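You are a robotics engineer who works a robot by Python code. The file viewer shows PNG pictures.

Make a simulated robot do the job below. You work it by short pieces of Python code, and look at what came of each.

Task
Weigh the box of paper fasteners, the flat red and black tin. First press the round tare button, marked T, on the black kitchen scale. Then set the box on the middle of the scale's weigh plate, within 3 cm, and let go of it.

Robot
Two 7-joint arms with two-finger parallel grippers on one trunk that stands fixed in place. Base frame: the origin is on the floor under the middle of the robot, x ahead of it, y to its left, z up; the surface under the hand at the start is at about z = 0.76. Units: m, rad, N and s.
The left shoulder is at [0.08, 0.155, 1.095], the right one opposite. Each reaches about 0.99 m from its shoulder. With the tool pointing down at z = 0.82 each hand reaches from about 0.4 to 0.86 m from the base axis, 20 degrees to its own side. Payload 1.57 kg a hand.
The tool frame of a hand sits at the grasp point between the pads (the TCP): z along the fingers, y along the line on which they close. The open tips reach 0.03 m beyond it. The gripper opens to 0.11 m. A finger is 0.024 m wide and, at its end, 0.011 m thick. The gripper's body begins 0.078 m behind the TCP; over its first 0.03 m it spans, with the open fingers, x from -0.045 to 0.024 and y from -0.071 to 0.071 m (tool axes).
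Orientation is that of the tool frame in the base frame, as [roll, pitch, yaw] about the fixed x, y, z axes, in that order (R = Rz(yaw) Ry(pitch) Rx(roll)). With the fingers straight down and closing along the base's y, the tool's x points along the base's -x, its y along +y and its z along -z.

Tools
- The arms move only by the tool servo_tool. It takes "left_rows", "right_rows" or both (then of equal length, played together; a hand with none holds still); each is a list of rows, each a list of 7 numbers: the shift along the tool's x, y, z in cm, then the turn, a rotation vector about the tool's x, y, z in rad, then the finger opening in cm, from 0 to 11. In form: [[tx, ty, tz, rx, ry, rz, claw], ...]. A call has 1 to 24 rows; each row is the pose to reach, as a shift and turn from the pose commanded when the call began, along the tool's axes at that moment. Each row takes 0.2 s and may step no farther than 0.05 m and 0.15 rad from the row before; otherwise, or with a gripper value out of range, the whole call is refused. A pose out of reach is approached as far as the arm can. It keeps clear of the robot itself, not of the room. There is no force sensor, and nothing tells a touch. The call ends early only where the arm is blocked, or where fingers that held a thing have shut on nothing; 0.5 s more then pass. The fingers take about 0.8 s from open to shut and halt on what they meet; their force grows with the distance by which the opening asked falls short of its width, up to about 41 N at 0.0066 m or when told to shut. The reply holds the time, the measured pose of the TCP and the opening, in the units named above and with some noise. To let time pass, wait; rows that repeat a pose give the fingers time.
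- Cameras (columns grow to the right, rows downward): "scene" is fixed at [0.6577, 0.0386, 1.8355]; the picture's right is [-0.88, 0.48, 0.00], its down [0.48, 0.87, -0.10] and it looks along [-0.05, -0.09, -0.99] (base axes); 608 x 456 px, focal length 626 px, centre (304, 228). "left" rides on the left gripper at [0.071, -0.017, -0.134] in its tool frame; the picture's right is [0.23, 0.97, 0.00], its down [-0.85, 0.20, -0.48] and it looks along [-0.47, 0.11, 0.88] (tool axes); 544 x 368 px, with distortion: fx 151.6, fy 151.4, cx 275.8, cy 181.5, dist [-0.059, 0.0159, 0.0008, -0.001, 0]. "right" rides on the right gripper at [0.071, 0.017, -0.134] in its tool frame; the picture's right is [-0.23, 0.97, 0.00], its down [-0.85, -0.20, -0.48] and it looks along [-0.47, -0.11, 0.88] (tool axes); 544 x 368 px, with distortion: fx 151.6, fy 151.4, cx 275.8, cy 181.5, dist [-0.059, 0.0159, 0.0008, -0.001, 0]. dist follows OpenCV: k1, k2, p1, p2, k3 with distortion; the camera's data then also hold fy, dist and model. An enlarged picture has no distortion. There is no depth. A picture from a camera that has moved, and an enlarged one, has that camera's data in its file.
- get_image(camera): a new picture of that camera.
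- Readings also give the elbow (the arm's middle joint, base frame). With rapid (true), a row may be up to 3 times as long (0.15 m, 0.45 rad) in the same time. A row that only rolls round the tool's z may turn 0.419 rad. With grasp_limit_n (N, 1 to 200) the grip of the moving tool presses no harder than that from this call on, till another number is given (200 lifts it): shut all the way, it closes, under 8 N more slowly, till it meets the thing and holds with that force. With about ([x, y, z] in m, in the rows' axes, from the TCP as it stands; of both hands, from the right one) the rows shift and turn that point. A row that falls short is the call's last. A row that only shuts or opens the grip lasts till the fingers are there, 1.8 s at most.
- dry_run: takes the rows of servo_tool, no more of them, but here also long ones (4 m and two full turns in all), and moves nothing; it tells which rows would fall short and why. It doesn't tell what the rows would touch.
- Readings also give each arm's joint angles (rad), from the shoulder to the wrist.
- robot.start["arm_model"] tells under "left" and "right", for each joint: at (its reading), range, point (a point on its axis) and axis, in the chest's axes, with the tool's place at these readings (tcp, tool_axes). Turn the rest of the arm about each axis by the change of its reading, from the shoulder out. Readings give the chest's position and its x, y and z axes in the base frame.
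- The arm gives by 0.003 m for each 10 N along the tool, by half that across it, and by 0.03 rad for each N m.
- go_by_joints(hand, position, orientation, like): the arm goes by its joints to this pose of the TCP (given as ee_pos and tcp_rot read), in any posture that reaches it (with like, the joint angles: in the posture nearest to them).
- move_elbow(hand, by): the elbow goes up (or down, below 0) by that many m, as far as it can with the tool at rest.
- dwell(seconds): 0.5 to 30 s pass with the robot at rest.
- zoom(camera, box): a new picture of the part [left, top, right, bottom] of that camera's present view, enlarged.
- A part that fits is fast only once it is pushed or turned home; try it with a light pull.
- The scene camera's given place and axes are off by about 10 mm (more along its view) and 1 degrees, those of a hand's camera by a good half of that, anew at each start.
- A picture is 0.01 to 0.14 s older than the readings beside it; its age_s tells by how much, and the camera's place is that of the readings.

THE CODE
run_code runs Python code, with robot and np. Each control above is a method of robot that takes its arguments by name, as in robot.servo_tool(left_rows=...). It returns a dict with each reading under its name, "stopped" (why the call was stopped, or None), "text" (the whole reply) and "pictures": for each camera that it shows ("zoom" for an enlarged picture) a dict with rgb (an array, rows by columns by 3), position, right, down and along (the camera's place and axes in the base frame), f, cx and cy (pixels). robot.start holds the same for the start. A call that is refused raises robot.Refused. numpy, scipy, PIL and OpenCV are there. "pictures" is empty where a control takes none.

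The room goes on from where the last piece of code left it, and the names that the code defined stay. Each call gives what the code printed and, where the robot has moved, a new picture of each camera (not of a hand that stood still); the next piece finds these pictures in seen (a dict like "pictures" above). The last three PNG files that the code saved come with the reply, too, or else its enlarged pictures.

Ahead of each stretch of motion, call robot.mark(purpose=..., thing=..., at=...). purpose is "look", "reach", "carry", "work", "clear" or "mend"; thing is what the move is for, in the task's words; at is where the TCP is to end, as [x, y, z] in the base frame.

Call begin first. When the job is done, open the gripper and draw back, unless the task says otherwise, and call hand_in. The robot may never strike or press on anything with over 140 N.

Request:
begin()

```text
The code runs in /workdir/runs/start0.
t: 0.0
left_ee_pos: [0.6482, 0.2205, 1.0755]
left_tcp_rot: [3.141, -0.002, 3.142]
left_grip_width: 0.1098
left_joint angles: [-0.005, 0.517, -0.086, 1.426, -0.127, 1.19, -0.023]
left_elbow: [0.3052, 0.2083, 1.412]
right_ee_pos: [0.4903, -0.2664, 1.1071]
right_tcp_rot: [3.141, -0.001, -3.141]
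right_grip_width: 0.1099
right_joint angles: [0.164, 0.11, -0.005, 1.904, -0.176, 1.105, -0.093]
right_elbow: [0.1596, -0.2281, 1.4747]
chest position: [0.0828, -0.001, 1.0947]
chest axes: [[1.0, -0.0002, -0.0031], [0.0002, 1.0, 0.0001], [0.0031, -0.0001, 1.0]]
at 0 s; pictures: scene, right, left
```

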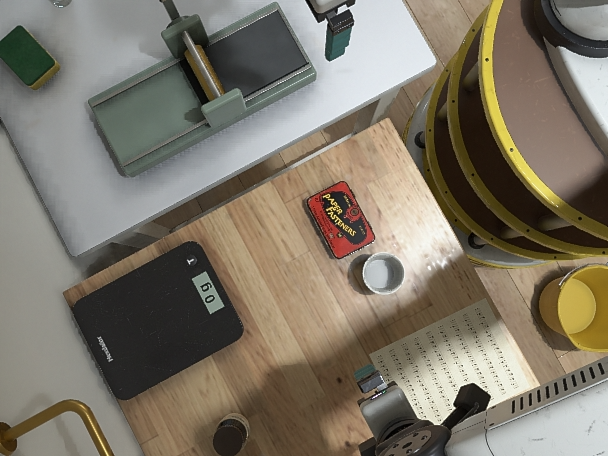

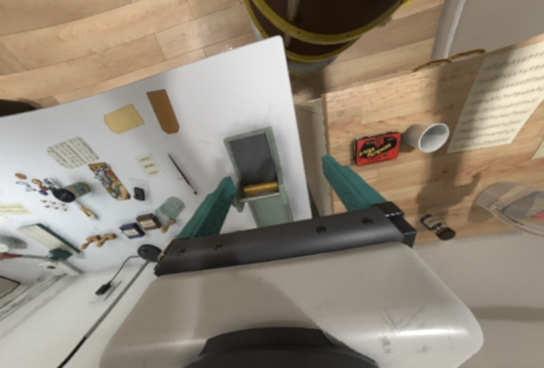

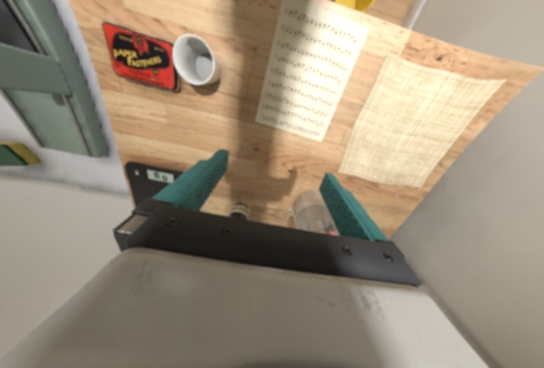

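```python
import numpy as np
from PIL import Image
st=robot.start
print(st.keys())
for k,v in st['pictures'].items():
    print(k,{a:b for a,b in v.items() if a!='rgb'})
print(st['arm_model'])
z1=robot.zoom(camera='scene',box=[290,165,420,305])
z2=robot.zoom(camera='scene',box=[60,225,260,410])
z3=robot.zoom(camera='scene',box=[160,235,240,320])
for z in (z1,z2,z3):
    print({a:(b if a!='rgb' else b.shape) for a,b in z['pictures']['zoom'].items()})
```

```text
dict_keys(['stopped', 'text', 't', 'left_ee_pos', 'left_tcp_rot', 'left_grip_width', 'left_joint angles', 'left_elbow', 'right_ee_pos', 'right_tcp_rot', 'right_grip_width', 'right_joint angles', 'right_elbow', 'chest position', 'chest axes', 'pictures', 'arm_model'])
scene {'position': array([0.6577, 0.0386, 1.8355]), 'right': array([-0.8774,  0.4798,  0.    ]), 'down': array([ 0.4774,  0.873 , -0.1002]), 'along': array([-0.0481, -0.0879, -0.995 ]), 'f': 626.4, 'cx': 304.0, 'cy': 228.0, 'age_s': 0.091}
right {'position': array([ 0.4188, -0.2483,  1.241 ]), 'right': array([ 2.286e-01,  9.735e-01, -8.000e-04]), 'down': array([ 0.8557, -0.2006,  0.4769]), 'along': array([ 0.4641, -0.1097, -0.879 ]), 'f': 151.6, 'cx': 275.8, 'cy': 181.5, 'fy': 151.4, 'dist': array([-0.059 ,  0.0159,  0.0008, -0.001 ,  0.    ]), 'model': 'radial', 'age_s': 0.026}
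left {'position': array([0.577 , 0.205 , 1.2075]), 'right': array([-2.272e-01,  9.738e-01,  8.000e-04]), 'down': array([0.8561, 0.1993, 0.4766]), 'along': array([ 0.464 ,  0.109 , -0.8791]), 'f': 151.6, 'cx': 275.8, 'cy': 181.5, 'fy': 151.4, 'dist': array([-0.059 ,  0.0159,  0.0008, -0.001 ,  0.    ]), 'model': 'radial', 'age_s': 0.046}
{'left': {'at': [-0.00506, 0.51574, -0.08517, 1.42593, -0.12654, 1.19101, -0.02286], 'range': [[-2.25147, 2.25147], [-1.46608, 2.05949], [-2.56563, 2.56563], [0.03491, 2.56563], [-2.86234, 2.86234], [-2.00713, 2.00713], [-3.00197, 3.00197]], 'point': [[-0.003, 0.1312, -0.1477], [-0.0034, 0.1551, 0.0003], [0.0543, 0.1711, 0.1016], [0.2224, 0.2086, 0.3188], [0.3398, 0.2161, 0.3137], [0.5599, 0.2211, 0.2272], [0.5603, 0.2211, 0.1572]], 'axis': [[-0.0031, 0.1594, 0.9872], [0.0055, 0.9872, -0.1594], [-0.4905, -0.1363, -0.8607], [-0.0687, 0.9907, -0.1177], [-0.9304, -0.0211, 0.3658], [-0.0228, 0.9997, -0.0002], [-0.0053, 0.0001, 1.0]], 'slides': [False, False, False, False, False, False, False], 'tcp': [0.5612, 0.2211, -0.0158], 'tool_axes': [[-1.0, 0.0002, -0.0053], [0.0002, 1.0, -0.0001], [0.0053, -0.0001, -1.0]]}, 'right': {'at': [0.16406, 0.11048, -0.00576, 1.90346, -0.17558, 1.10462, -0.09233], 'range': [[-2.25147, 2.25147], [-1.46608, 2.05949], [-2.56563, 2.56563], [0.03491, 2.56563], [-2.86234, 2.86234], [-2.00713, 2.00713], [-3.00197, 3.00197]], 'point': [[-0.003, -0.131, -0.1477], [-0.0034, -0.1549, 0.0004], [0.009, -0.1756, 0.1155], [0.0758, -0.2296, 0.3791], [0.1912, -0.2471, 0.3636], [0.4021, -0.2666, 0.2584], [0.4025, -0.2666, 0.1884]], 'axis': [[0.0031, 0.1592, -0.9872], [0.1628, 0.974, 0.1576], [0.1057, -0.176, 0.9787], [0.1684, 0.9732, 0.1568], [0.8918, -0.0826, -0.4448], [0.0925, 0.9957, 0.0004], [0.0052, 0.0, -1.0]], 'slides':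 [False, False, False, False, False, False, False], 'tcp': [0.4034, -0.2666, 0.0154], 'tool_axes': [[-1.0, 0.0002, -0.0052], [0.0002, 1.0, 0.0], [0.0052, 0.0, -1.0]]}}
{'position': array([0.6577, 0.0386, 1.8355]), 'right': array([-0.8774,  0.4798,  0.    ]), 'down': array([ 0.4774,  0.873 , -0.1002]), 'along': array([-0.0481, -0.0879, -0.995 ]), 'f': 2040.4, 'cx': 137.9, 'cy': 205.2, 'age_s': 0.091, 'rgb': (456, 608, 3)}
{'position': array([0.6577, 0.0386, 1.8355]), 'right': array([-0.8774,  0.4798,  0.    ]), 'down': array([ 0.4774,  0.873 , -0.1002]), 'along': array([-0.0481, -0.0879, -0.995 ]), 'f': 1544.1, 'cx': 658.9, 'cy': 7.4, 'age_s': 0.091, 'rgb': (456, 608, 3)}
{'position': array([0.6577, 0.0386, 1.8355]), 'right': array([-0.8774,  0.4798,  0.    ]), 'down': array([ 0.4774,  0.873 , -0.1002]), 'along': array([-0.0481, -0.0879, -0.995 ]), 'f': 3360.6, 'cx': 861.9, 'cy': -37.6, 'age_s': 0.091, 'rgb': (456, 608, 3)}
at 0 s; pictures: 002_zoom.png, 003_zoom.png, 004_zoom.png
```

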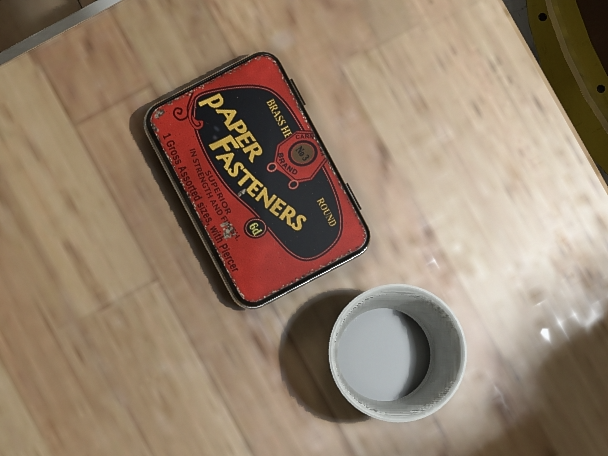

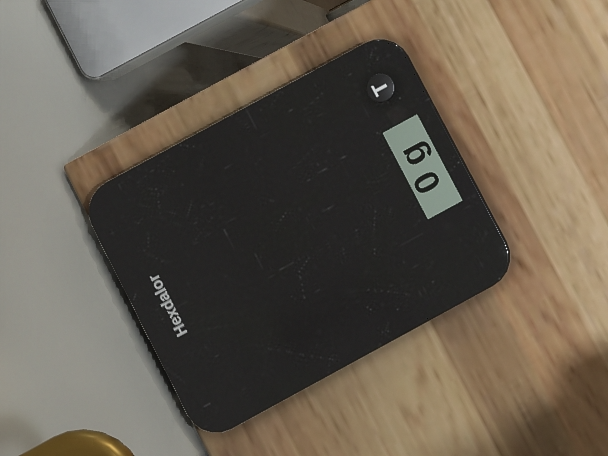

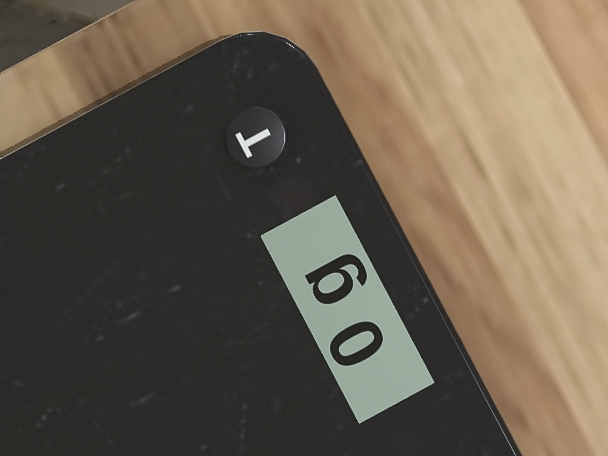

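```python
import cv2
Z1,Z2,Z3=[z['pictures']['zoom'] for z in (z1,z2,z3)]
def ray(p,u,v):
    if p.get('dist') is not None and 'dist' in p:
        K=np.array([[p['f'],0,p['cx']],[0,p['fy'],p['cy']],[0,0,1.]])
        x,y=cv2.undistortPoints(np.array([[[u,v]]],float),K,np.array(p['dist']))[0,0]
    else:
        x=(u-p['cx'])/p['f']; y=(v-p['cy'])/p.get('fy',p['f'])
    d=np.array(p['along'])+x*np.array(p['right'])+y*np.array(p['down'])
    return np.array(p['position']),d/np.linalg.norm(d)
def onz(p,u,v,z):
    o,d=ray(p,u,v); return o+d*(z-o[2])/d[2]
def tri(rs):
    A=np.zeros((3,3));b=np.zeros(3)
    for o,d in rs:
        M=np.eye(3)-np.outer(d,d);A+=M;b+=M@o
    x=np.linalg.solve(A,b)
    return x,[np.linalg.norm(np.cross(x-o,d)) for o,d in rs]
def proj(p,X):
    X=np.array(X)-p['position']
    c=np.array([X@p['right'],X@p['down'],X@p['along']])
    if 'dist' in p:
        K=np.array([[p['f'],0,p['cx']],[0,p['fy'],p['cy']],[0,0,1.]])
        return cv2.projectPoints(c[None],np.zeros(3),np.zeros(3),K,np.array(p['dist']))[0][0,0]
    return np.array([p['cx']+p['f']*c[0]/c[2],p['cy']+p['f']*c[1]/c[2]])
np.set_printoptions(precision=4,suppress=True)
print('tin',[onz(Z1,*q,0.78) for q in [(142,112),(272,46),(374,243),(243,311)]])
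print('cup',onz(Z1,398,353,0.84))
print('scale',[onz(Z2,*q,0.78) for q in [(82,193),(392,29),(520,274),(202,442)]])
print('T',onz(Z3,255,137,0.78))
a=robot.zoom(camera='left',box=[85,5,235,115]);LA=a['pictures']['zoom']
b=robot.zoom(camera='left',box=[110,145,210,215]);LB=b['pictures']['zoom']
c=robot.zoom(camera='right',box=[335,105,460,185]);RA=c['pictures']['zoom']
```

```text
tin [array([ 0.5813, -0.0965,  0.78  ]), array([ 0.5048, -0.0945,  0.78  ]), array([0.5086, 0.0214, 0.78  ]), array([0.5854, 0.0197, 0.78  ])]
cup [0.5332 0.0749 0.84  ]
scale [array([ 1.011 , -0.1314,  0.78  ]), array([ 0.7745, -0.1294,  0.78  ]), array([0.7758, 0.0591, 0.78  ]), array([1.0145, 0.0549, 0.78  ])]
T [ 0.8003 -0.0977  0.78  ]
at 0 s; pictures: 005_zoom.png, 006_zoom.png, 007_zoom.png
```

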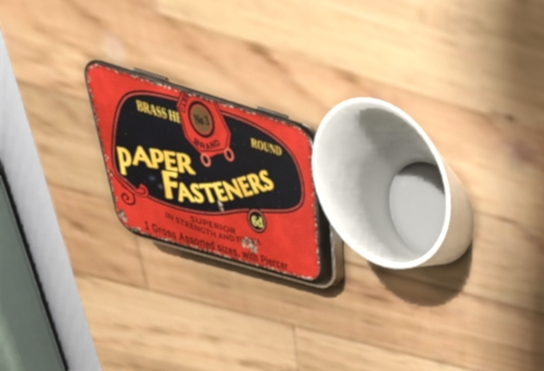

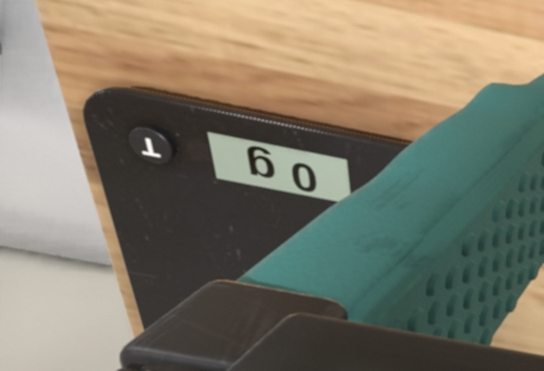

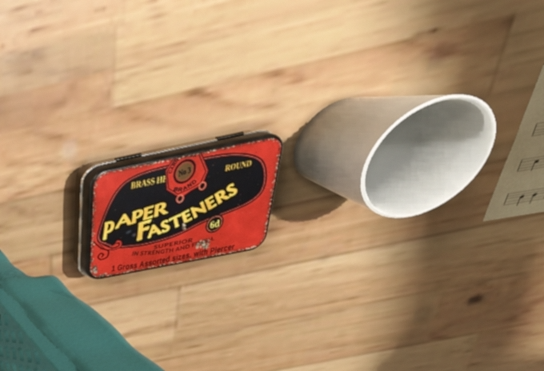

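```python
for n,s,l,r in [('6d',(254,229),(258,220),(214,226)),('No3',(303,153),(201,119),(184,171)),('ringL',(271.5,167),(206,160),(181,201)),('ringR',(293.5,184),(229,155),(202.5,186))]:
    S,L,R=ray(Z1,*s),ray(LA,*l),ray(RA,*r)
    print(n,'all',tri([S,L,R]),'\n LR',tri([L,R]),'\n SL',tri([S,L]),'\n SR',tri([S,R]))
for n,s,l in [('T',(253,138),(151,145)),('d1',(336,195),(207,132)),('d2',(261,236),(216,178)),('d3',(434,382),(348,159))]:
    print(n,tri([ray(Z3,*s),ray(LB,*l)]))
print('cup',tri([ray(Z1,398,353),ray(LA,382,183),ray(RA,428,155)]))
P=st['pictures']
for k in P:
    Image.fromarray(P[k]['rgb']).resize((P[k]['rgb'].shape[1]*2,P[k]['rgb'].shape[0]*2),Image.BICUBIC).save(k+'_big.png')
```

```text
6d all (array([ 0.5775, -0.0112,  0.8962]), [np.float64(0.007290280174305246), np.float64(0.0032530158746561792), np.float64(0.009766091637135382)]) 
 LR (array([ 0.5814, -0.0124,  0.8938]), [np.float64(0.0061133127708644305), np.float64(0.006113312770864318)]) 
 SL (array([ 0.5732, -0.0086,  0.8959]), [np.float64(0.0026975959910462287), np.float64(0.0026975959910462946)]) 
 SR (array([ 0.5775, -0.0137,  0.902 ]), [np.float64(0.008168286917021627), np.float64(0.008168286917021754)])
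No3 all (array([ 0.5407, -0.0314,  0.8963]), [np.float64(0.007610371157970734), np.float64(0.0024066526695338884), np.float64(0.009218636806554735)]) 
 LR (array([ 0.5445, -0.0326,  0.8942]), [np.float64(0.005410048829753214), np.float64(0.005410048829753153)]) 
 SL (array([ 0.5367, -0.0289,  0.8965]), [np.float64(0.003181452192523838), np.float64(0.00318145219252378)]) 
 SR (array([ 0.5407, -0.0334,  0.9016]), [np.float64(0.008146728326184259), np.float64(0.008146728326184273)])
ringL all (array([ 0.557 , -0.0322,  0.8974]), [np.float64(0.00771811864707186), np.float64(0.003101614465068887), np.float64(0.009717379374336647)]) 
 LR (array([ 0.5612, -0.0333,  0.895 ]), [np.float64(0.005904682400637249), np.float64(0.0059046824006371715)]) 
 SL (array([ 0.5527, -0.03  ,  0.8963]), [np.float64(0.0032139333002337706), np.float64(0.003213933300233753)]) 
 SR (array([ 0.5569, -0.0348,  0.9041]), [np.float64(0.008281823122484216), np.float64(0.00828182312248435)])
ringR all (array([ 0.5518, -0.0206,  0.8965]), [np.float64(0.007727103335493295), np.float64(0.0025301039479257137), np.float64(0.009172962522847333)]) 
 LR (array([ 0.5558, -0.0217,  0.8942]), [np.float64(0.005326459439951414), np.float64(0.005326459439951459)]) 
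 SL (array([ 0.5478, -0.0182,  0.8964]), [np.float64(0.0033930193463705067), np.float64(0.003393019346370424)]) 
 SR (array([ 0.5516, -0.0229,  0.9022]), [np.float64(0.008115886266581785), np.float64(0.008115886266581994)])
T (array([ 0.7879, -0.0809,  0.896 ]), [np.float64(0.0032430332185776675), np.float64(0.0032430332185777793)])
d1 (array([ 0.7752, -0.0555,  0.8961]), [np.float64(0.0035384016868162363), np.float64(0.0035384016868164354)])
d2 (array([ 0.7986, -0.0553,  0.8965]), [np.float64(0.003448808032384526), np.float64(0.0034488080323844994)])
d3 (array([0.7754, 0.0036, 0.8957]), [np.float64(0.0035699475647678262), np.float64(0.0035699475647679784)])
cup (array([0.5499, 0.0695, 0.9263]), [np.float64(0.006298393450704123), np.float64(0.0024579411062318384), np.float64(0.008569442376176972)])
at 0 s; pictures: scene_big.png, right_big.png, left_big.png
```

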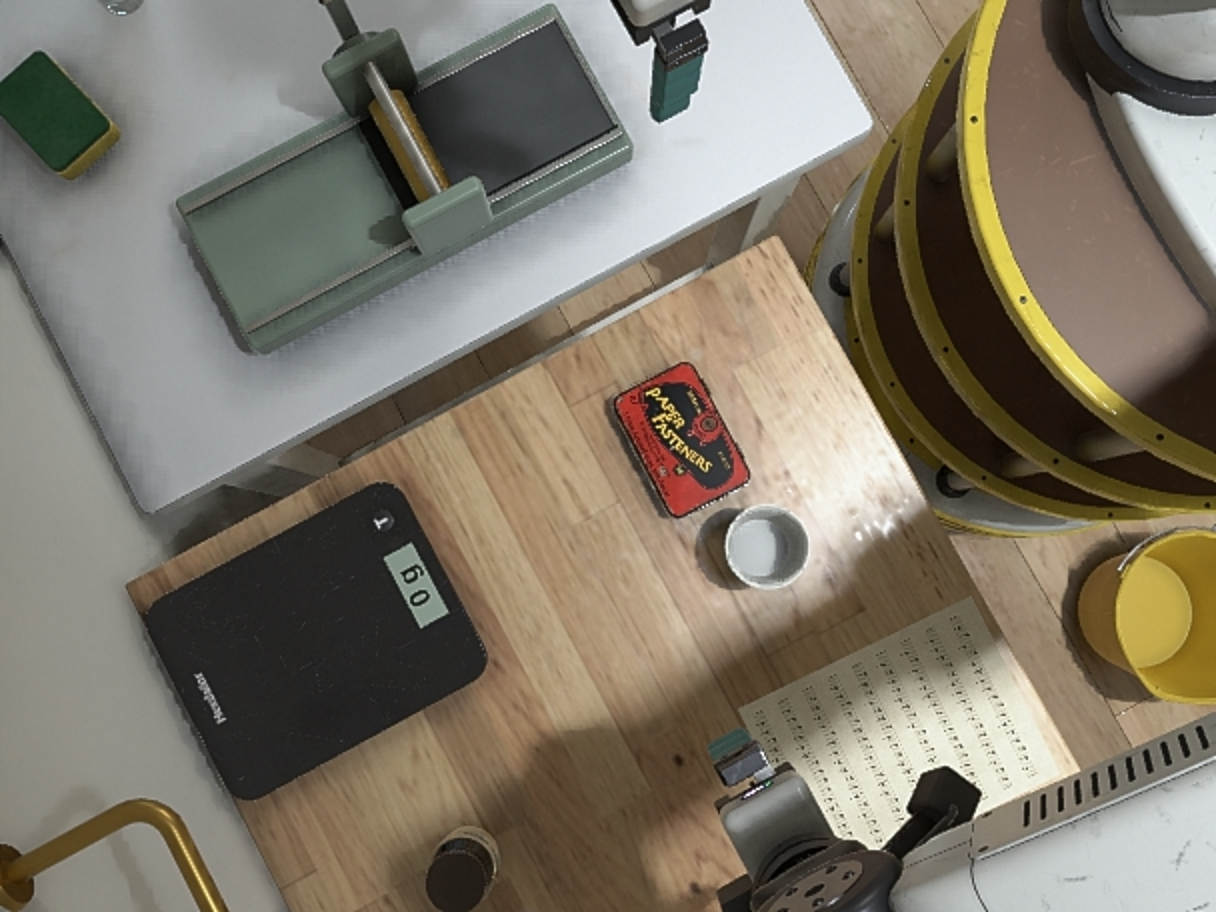

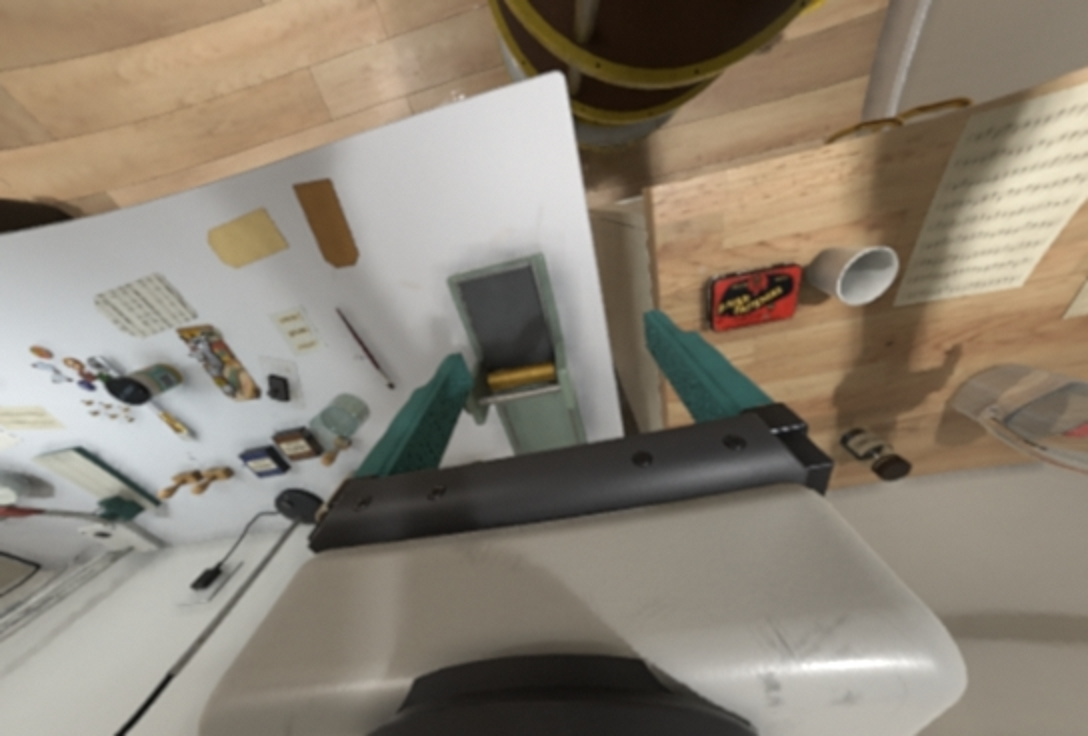

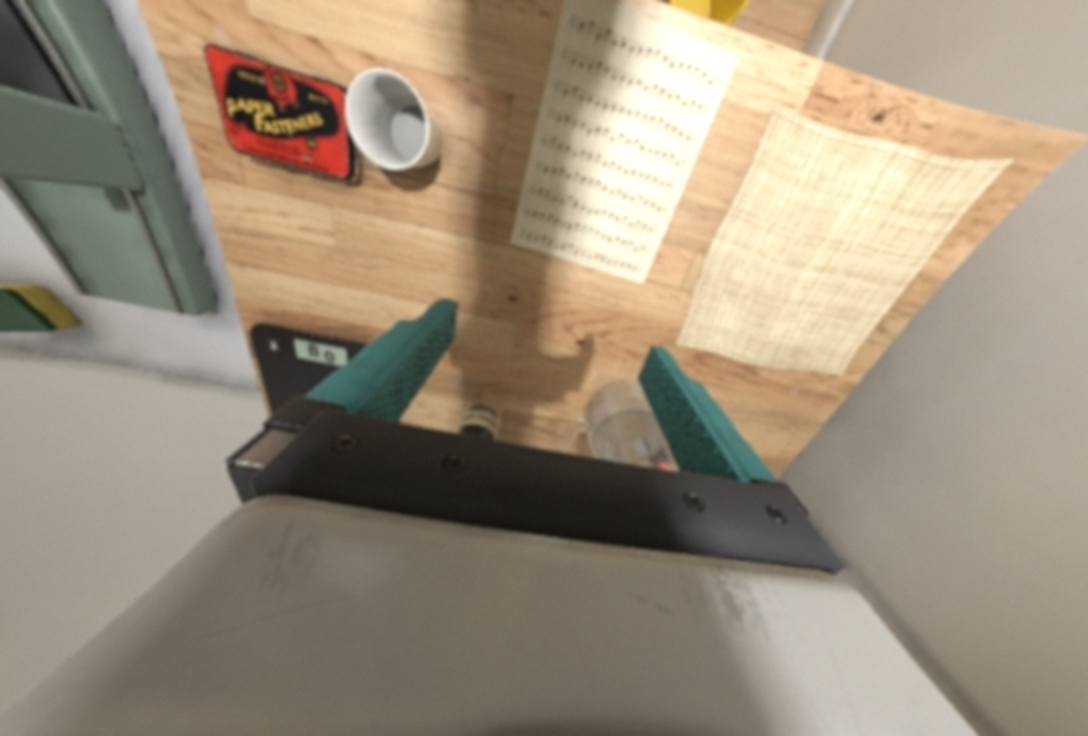

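```python
S=P['scene'];L=P['left'];R=P['right']
print('paper corner',tri([ray(S,369,354),ray(L,255.5,121.5),ray(R,447.5,152.5)]),tri([ray(L,255.5,121.5),ray(R,447.5,152.5)]),tri([ray(S,369,354),ray(L,255.5,121.5)]))
print('knot',tri([ray(S,340,380.5),ray(L,256.5,149)]))
for z in (0.896,):
    print('tin',np.array([onz(Z1,*q,z) for q in [(142,112),(272,46),(374,243),(243,311)]]))
    print('scale',np.array([onz(Z2,*q,z) for q in [(82,193),(392,29),(520,274),(202,442)]]))
print('counter corners',onz(S,63,292,0.875),onz(S,389,118,0.875))
o,d=ray(S,4,438); print('rail on wall',o+d*(0.99-o[0])/d[0])
a=robot.zoom(camera='left',box=[215,85,325,165]);LC=a['pictures']['zoom']
b=robot.zoom(camera='scene',box=[320,290,500,420]);SC=b['pictures']['zoom']
c=robot.zoom(camera='right',box=[410,100,530,185]);RC=c['pictures']['zoom']
```

```text
paper corner (array([0.6241, 0.1692, 0.8731]), [np.float64(0.007290546275902089), np.float64(0.0038192560966804606), np.float64(0.00778583749038539)]) (array([0.6291, 0.1711, 0.8689]), [np.float64(0.004309920632795873), np.float64(0.004309920632796082)]) (array([0.6203, 0.1709, 0.8784]), [np.float64(0.004223110803730273), np.float64(0.0042231108037305495)])
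knot (array([0.6761, 0.1832, 0.8856]), [np.float64(0.003332670124579873), np.float64(0.003332670124579901)])
tin [[ 0.5897 -0.0817  0.896 ]
 [ 0.5216 -0.0799  0.896 ]
 [ 0.525   0.0233  0.896 ]
 [ 0.5933  0.0218  0.896 ]]
scale [[ 0.9722 -0.1127  0.896 ]
 [ 0.7616 -0.111   0.896 ]
 [ 0.7628  0.0569  0.896 ]
 [ 0.9753  0.0531  0.896 ]]
counter corners [ 0.9809 -0.1365  0.875 ] [ 0.411  -0.1345  0.875 ]
rail on wall [0.99   0.023  1.1932]
at 0 s; pictures: 008_zoom.png, 009_zoom.png, 010_zoom.png
```

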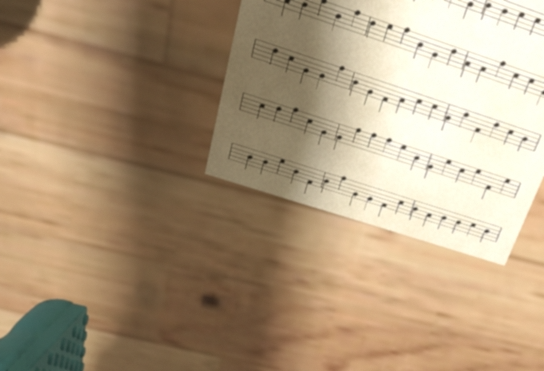

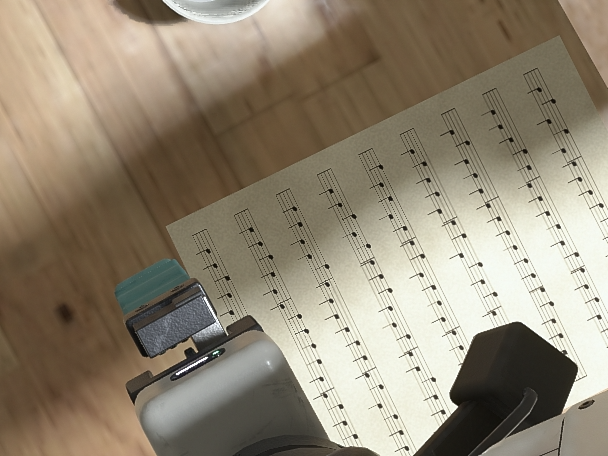

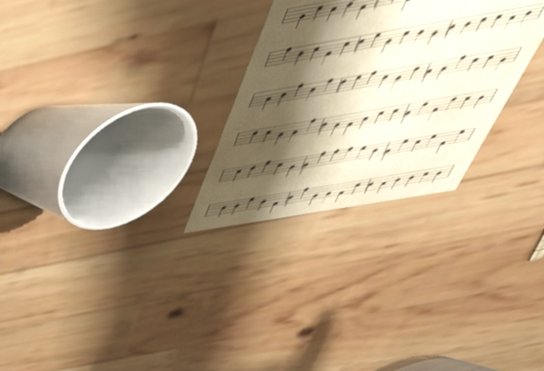

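```python
from scipy.spatial.transform import Rotation as Rot
def projN(p,X):
    X=np.asarray(X,float)-p['position']
    c=np.stack([X@p['right'],X@p['down'],X@p['along']],-1)
    zc=np.maximum(c[...,2],1e-3)
    x=c[...,0]/zc;y=c[...,1]/zc
    if 'dist' in p:
        k1,k2,p1,p2,k3=p['dist'];r2=x*x+y*y;s=1+k1*r2+k2*r2*r2
        x,y=x*s+2*p1*x*y+p2*(r2+2*x*x),y*s+p1*(r2+2*y*y)+2*p2*x*y
    return np.stack([p['cx']+p['f']*x,p['cy']+p.get('fy',p['f'])*y],-1),c[...,2]
def tiles(cam,x0,y0,x1,y1,w,h):
    out=[]
    nx=max(1,int(np.ceil((x1-x0-w)/(w*0.85)))+1);ny=max(1,int(np.ceil((y1-y0-h)/(h*0.85)))+1)
    for x in np.linspace(x0,x1-w,nx):
        for y in np.linspace(y0,y1-h,ny):
            out.append(robot.zoom(camera=cam,box=[int(x),int(y),int(x+w),int(y+h)])['pictures']['zoom'])
    return out
RES=0.0005;X0,X1,Y0,Y1=0.40,1.0,-0.15,0.35
def ortho(ts,z):
    xs=np.arange(X0,X1,RES);ys=np.arange(Y0,Y1,RES)
    G=np.stack([*np.meshgrid(xs,ys,indexing='ij'),np.full((len(xs),len(ys)),z)],-1)
    out=np.zeros(G.shape,np.uint8);best=np.zeros(G.shape[:2]);idx=-np.ones(G.shape[:2],int)
    for i,p in enumerate(ts):
        uv,dz=projN(p,G);h,w=p['rgb'].shape[:2]
        m=np.minimum(np.minimum(uv[...,0],w-1-uv[...,0]),np.minimum(uv[...,1],h-1-uv[...,1]))*(dz>0.01)
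        im=cv2.remap(p['rgb'],(uv[...,0]-.5).astype('f'),(uv[...,1]-.5).astype('f'),cv2.INTER_LINEAR)
        k=m>best;out[k]=im[k];best[k]=m[k];idx[k]=i
    return out,idx
TS=tiles('scene',55,110,545,456,160,120)
TL=tiles('left',70,0,330,225,120,82)
TR=tiles('right',315,45,544,250,100,68)
print(len(TS),len(TL),len(TR))
print({a:(b if a!='rgb' else b.shape) for a,b in TR[0].items()})
print([t['position'] for t in TR[:5]])
for n,t in (('S',TS),('L',TL),('R',TR)):
    Image.fromarray(ortho(t,0.875)[0]).save('o%s.png'%n)
```

```text
16 12 12
{'position': array([ 0.4188, -0.2483,  1.241 ]), 'right': array([ 0.2286,  0.9735, -0.0008]), 'down': array([ 0.8557, -0.2006,  0.4769]), 'along': array([ 0.4641, -0.1097, -0.879 ]), 'f': 744.2, 'cx': -189.6, 'cy': 713.6, 'age_s': 0.026, 'rgb': (371, 544, 3)}
[array([ 0.4188, -0.2483,  1.241 ]), array([ 0.4188, -0.2483,  1.241 ]), array([ 0.4188, -0.2483,  1.241 ]), array([ 0.4188, -0.2483,  1.241 ]), array([ 0.4188, -0.2483,  1.241 ])]
at 0 s; pictures: oS.png, oL.png, oR.png
```

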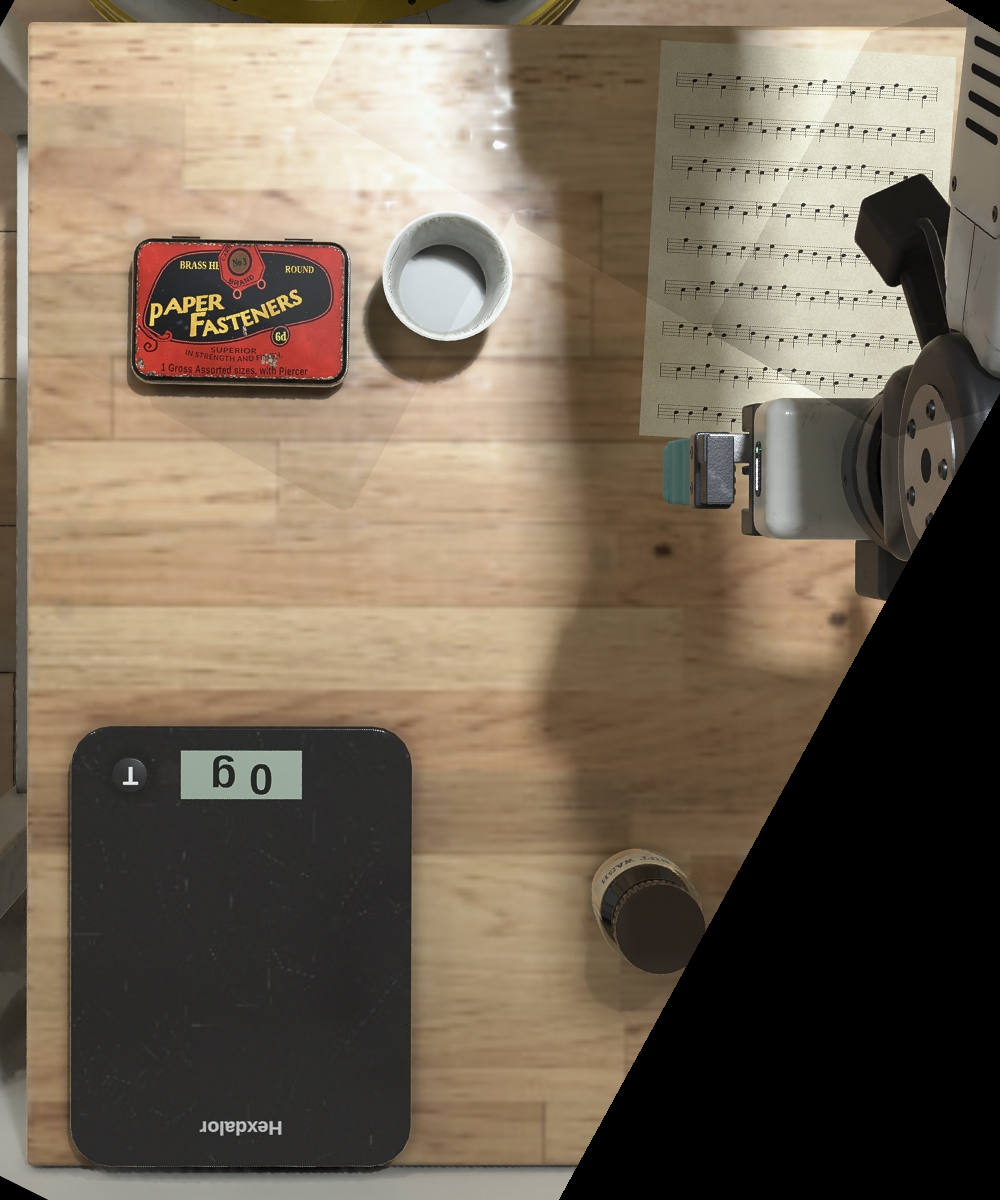

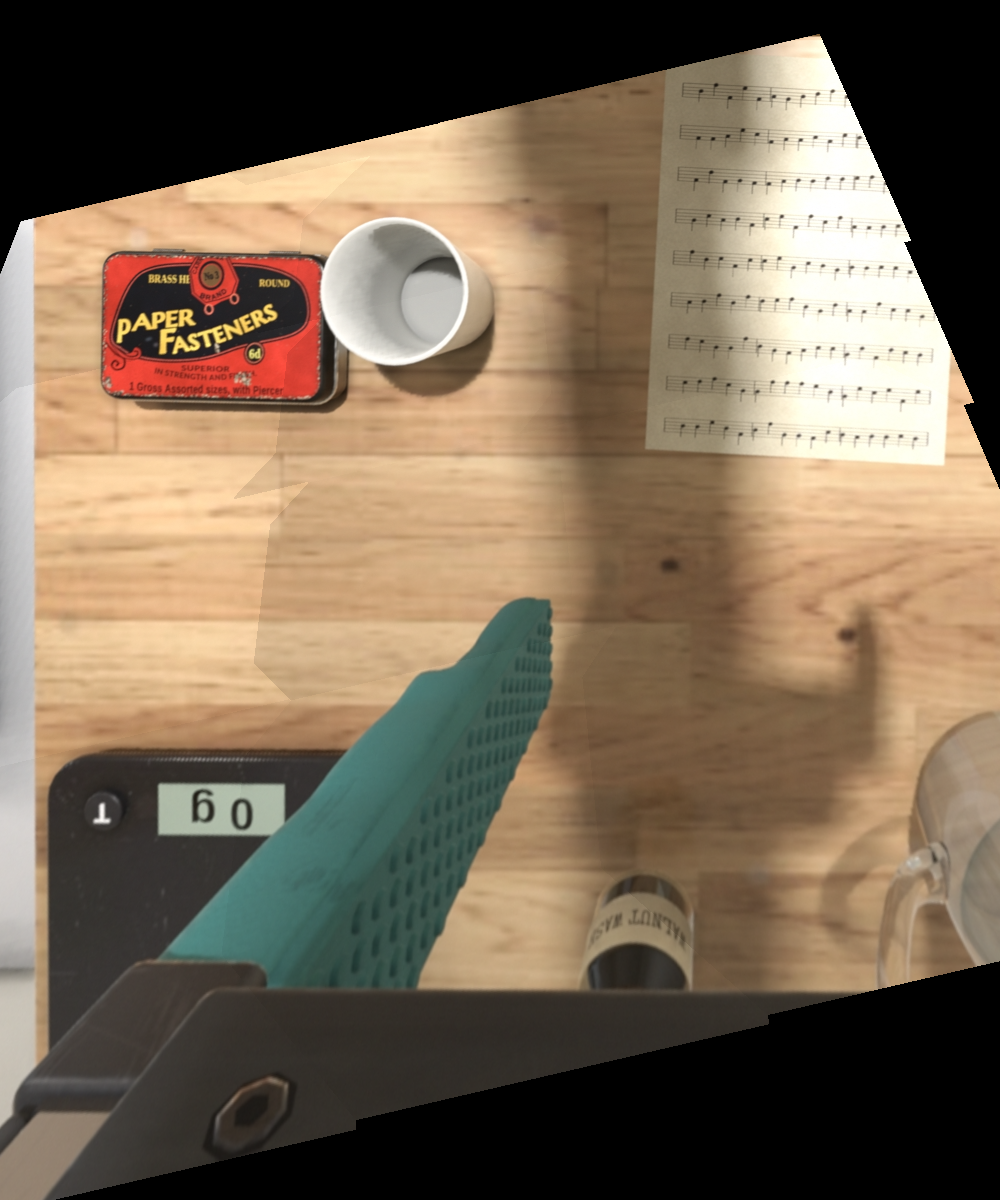

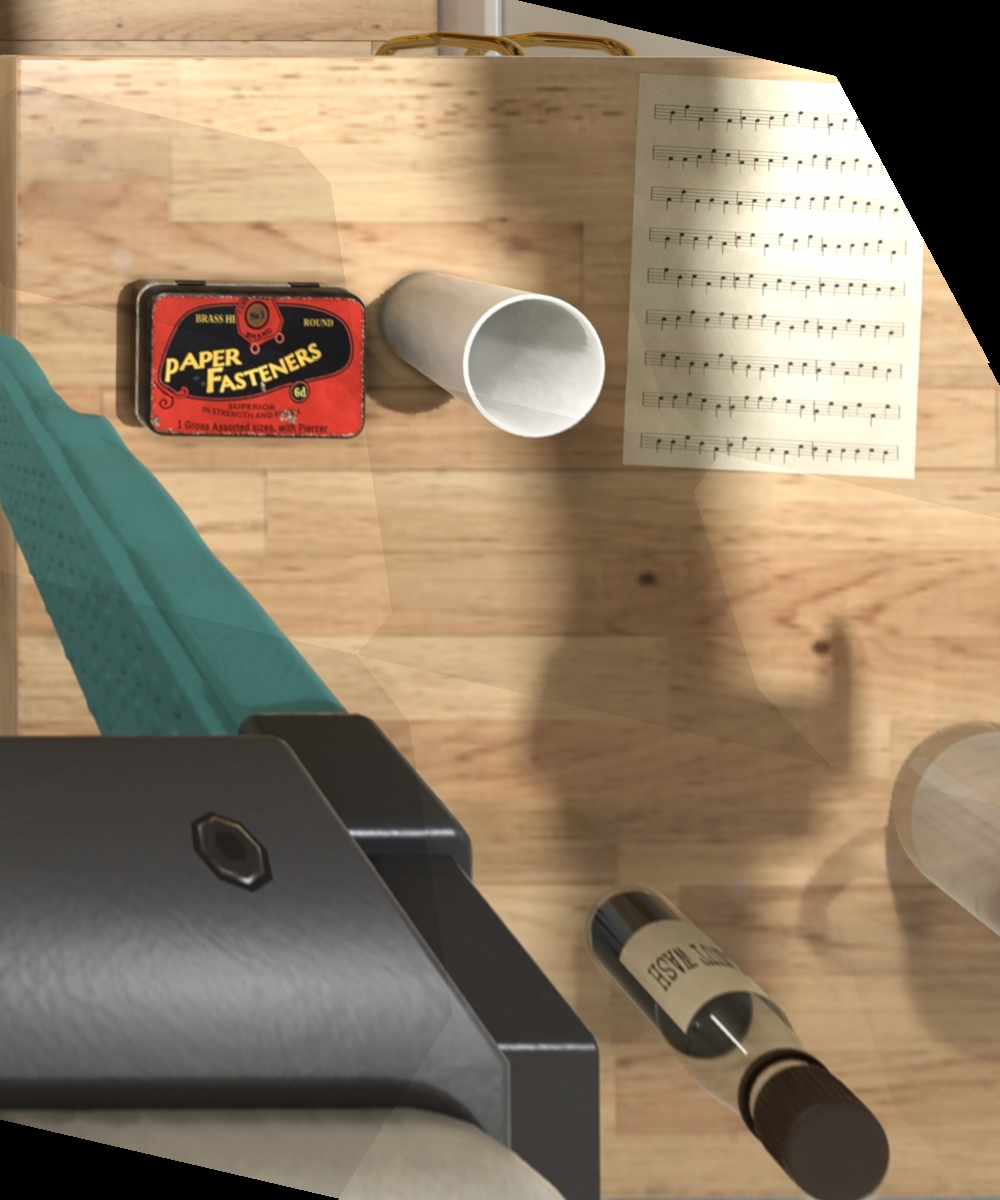

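```python
def Rdown(yaw,tilt):
    # yaw: heading in which the fingers lean; tilt: lean from vertical
    R0=np.array([[-1,0,0],[0,1,0],[0,0,-1.]])
    return Rot.from_euler('z',yaw).as_matrix()@Rot.from_euler('y',-tilt).as_matrix()@R0
print(Rdown(0,0.5))
cmd_p=np.array(st['right_ee_pos']);cmd_R=Rot.from_euler('xyz',st['right_tcp_rot']).as_matrix()
def row(p,Rm,g):
    return [*(cmd_R.T@(np.array(p)-cmd_p)*100),*Rot.from_matrix(cmd_R.T@Rm).as_rotvec(),g]
d=np.radians
for tl in (0,10,20):
    r=robot.dry_run(right_rows=[row([0.792,-0.083,0.98],Rdown(0,d(tl)),0),row([0.792,-0.083,0.92],Rdown(0,d(tl)),0)])
    print(tl,r['text'])
for tl in (20,25,30):
    r=robot.dry_run(right_rows=[row([0.792,-0.083,0.98],Rdown(0,d(10)),0),row([0.565,-0.05,0.98],Rdown(d(90),d(tl)),10),row([0.565,-0.04,0.91],Rdown(d(90),d(tl)),10),row([0.565,-0.04,0.98],Rdown(d(90),d(tl)),7),row([0.87,-0.03,0.98],Rdown(0,d(tl)),7),row([0.87,-0.03,0.925],Rdown(0,d(tl)),7)])
    print(tl,r['text'])
FA=robot.zoom(camera='right',box=[300,140,380,200])['pictures']['zoom']
FB=robot.zoom(camera='right',box=[180,165,260,225])['pictures']['zoom']
FC=robot.zoom(camera='scene',box=[290,0,390,75])['pictures']['zoom']
```

```text
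[[-0.8776  0.      0.4794]
 [ 0.      1.      0.    ]
 [-0.4794  0.     -0.8776]]
0 every row is in reach
10 every row is in reach
20 every row is in reach
20 every row is in reach
25 every row is in reach
30 every row is in reach
at 0 s; pictures: scene, 057_zoom.png, 058_zoom.png, 059_zoom.png
```

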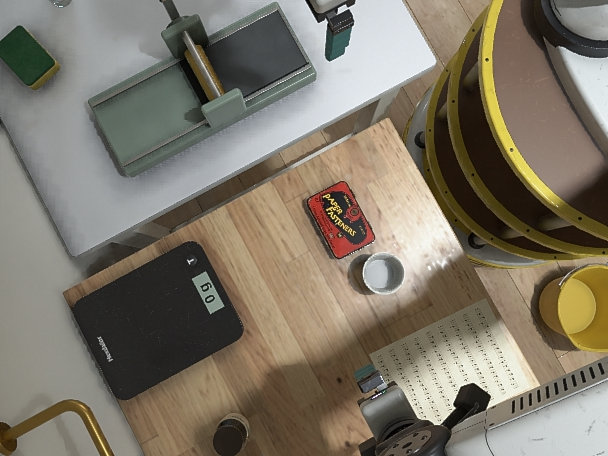

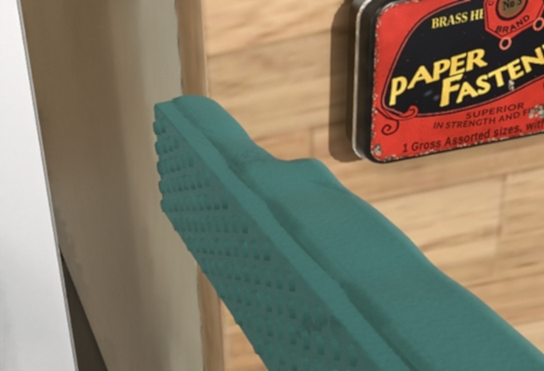

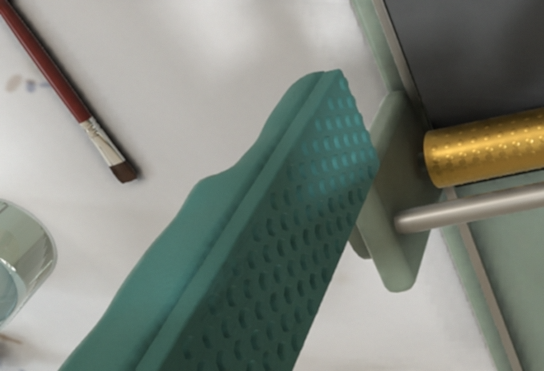

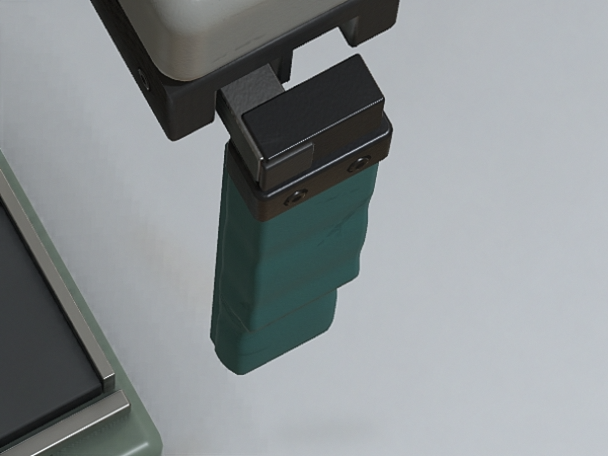

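```python
cmd_g=11.0
def show(r):
    print({k:r[k] for k in ('stopped','t','right_ee_pos','right_tcp_rot','right_grip_width','right_joint angles','right_elbow')})
def play(poses,**kw):
    global cmd_p,cmd_R,cmd_g,last
    rows=[[float(x) for x in row(*q)] for q in poses]
    last=robot.servo_tool(right_rows=rows,**kw)
    cmd_p,cmd_R,cmd_g=np.array(poses[-1][0]),poses[-1][1],poses[-1][2]
    show(last);print('cmd',cmd_p,Rot.from_matrix(cmd_R).as_euler('xyz'))
    return last
ss=lambda t:(lambda u:u*u*(3-2*u))(np.clip(t,0,1))
def line(p,Rm,g,n,gfrac=0.7):
    rv=Rot.from_matrix(cmd_R.T@Rm).as_rotvec();out=[]
    for i in range(1,n+1):
        s=ss(i/n)
        out.append((cmd_p+s*(np.array(p)-cmd_p),cmd_R@Rot.from_rotvec(s*rv).as_matrix(),cmd_g+(g-cmd_g)*min(1,i/n/gfrac)))
    return out
Rp=Rdown(0,d(12))
hover=[0.796,-0.082,0.97]
robot.mark(purpose='reach',thing='tare button marked T',at=hover)
play(line(hover,Rp,0,13));
```

```text
{'stopped': None, 't': 3.8, 'right_ee_pos': [0.7952, -0.0841, 0.9726], 'right_tcp_rot': [3.139, 0.21, 3.138], 'right_grip_width': 0.0001, 'right_joint angles': [-0.122, 0.906, 0.026, 1.086, -0.246, 0.97, 0.244], 'right_elbow': [0.4102, -0.1481, 1.3125]}
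cmd [ 0.796 -0.082  0.97 ] [-3.1416  0.2094 -3.1416]
at 4 s; pictures: scene, right
```

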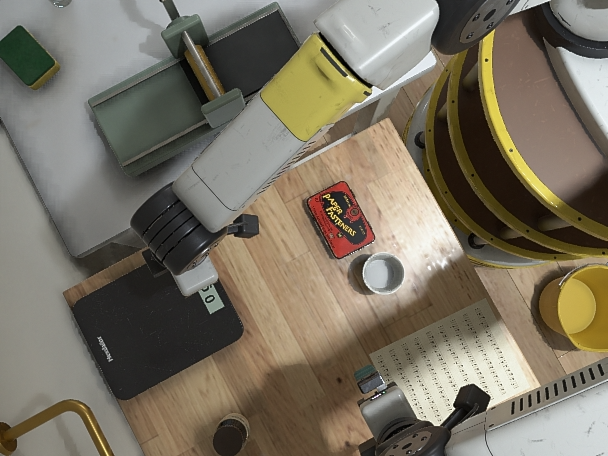

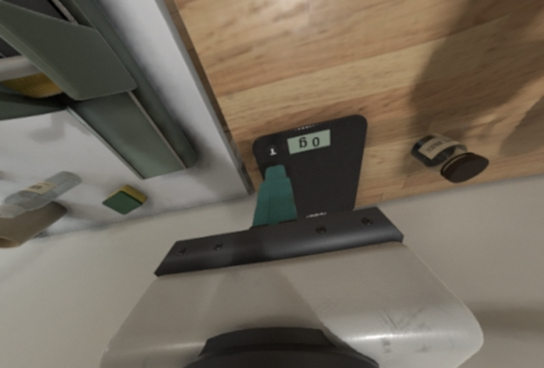

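```python
gi=robot.get_image(camera='right');print(gi['text'])
TR2=tiles('right',170,0,544,230,130,88)
print(TR2[0]['position'],TR2[-1]['position'],seen['right']['position'])
Image.fromarray(ortho(TR2,0.875)[0]).save('oR2.png')
H1=robot.zoom(camera='right',box=[245,120,340,185])['pictures']['zoom']
Image.fromarray(H1['rgb']).resize((1088,742),Image.BICUBIC).save('H1.png')
H2=robot.zoom(camera='right',box=[225,105,395,221])['pictures']['zoom']
Image.fromarray(H2['rgb']).resize((1088,742),Image.BICUBIC).save('H2.png')
```

```text
taken
[ 0.699  -0.0653  1.0877] [ 0.699  -0.0653  1.0877] [ 0.699  -0.0653  1.0877]
at 4 s; pictures: oR2.png, H1.png, H2.png
```

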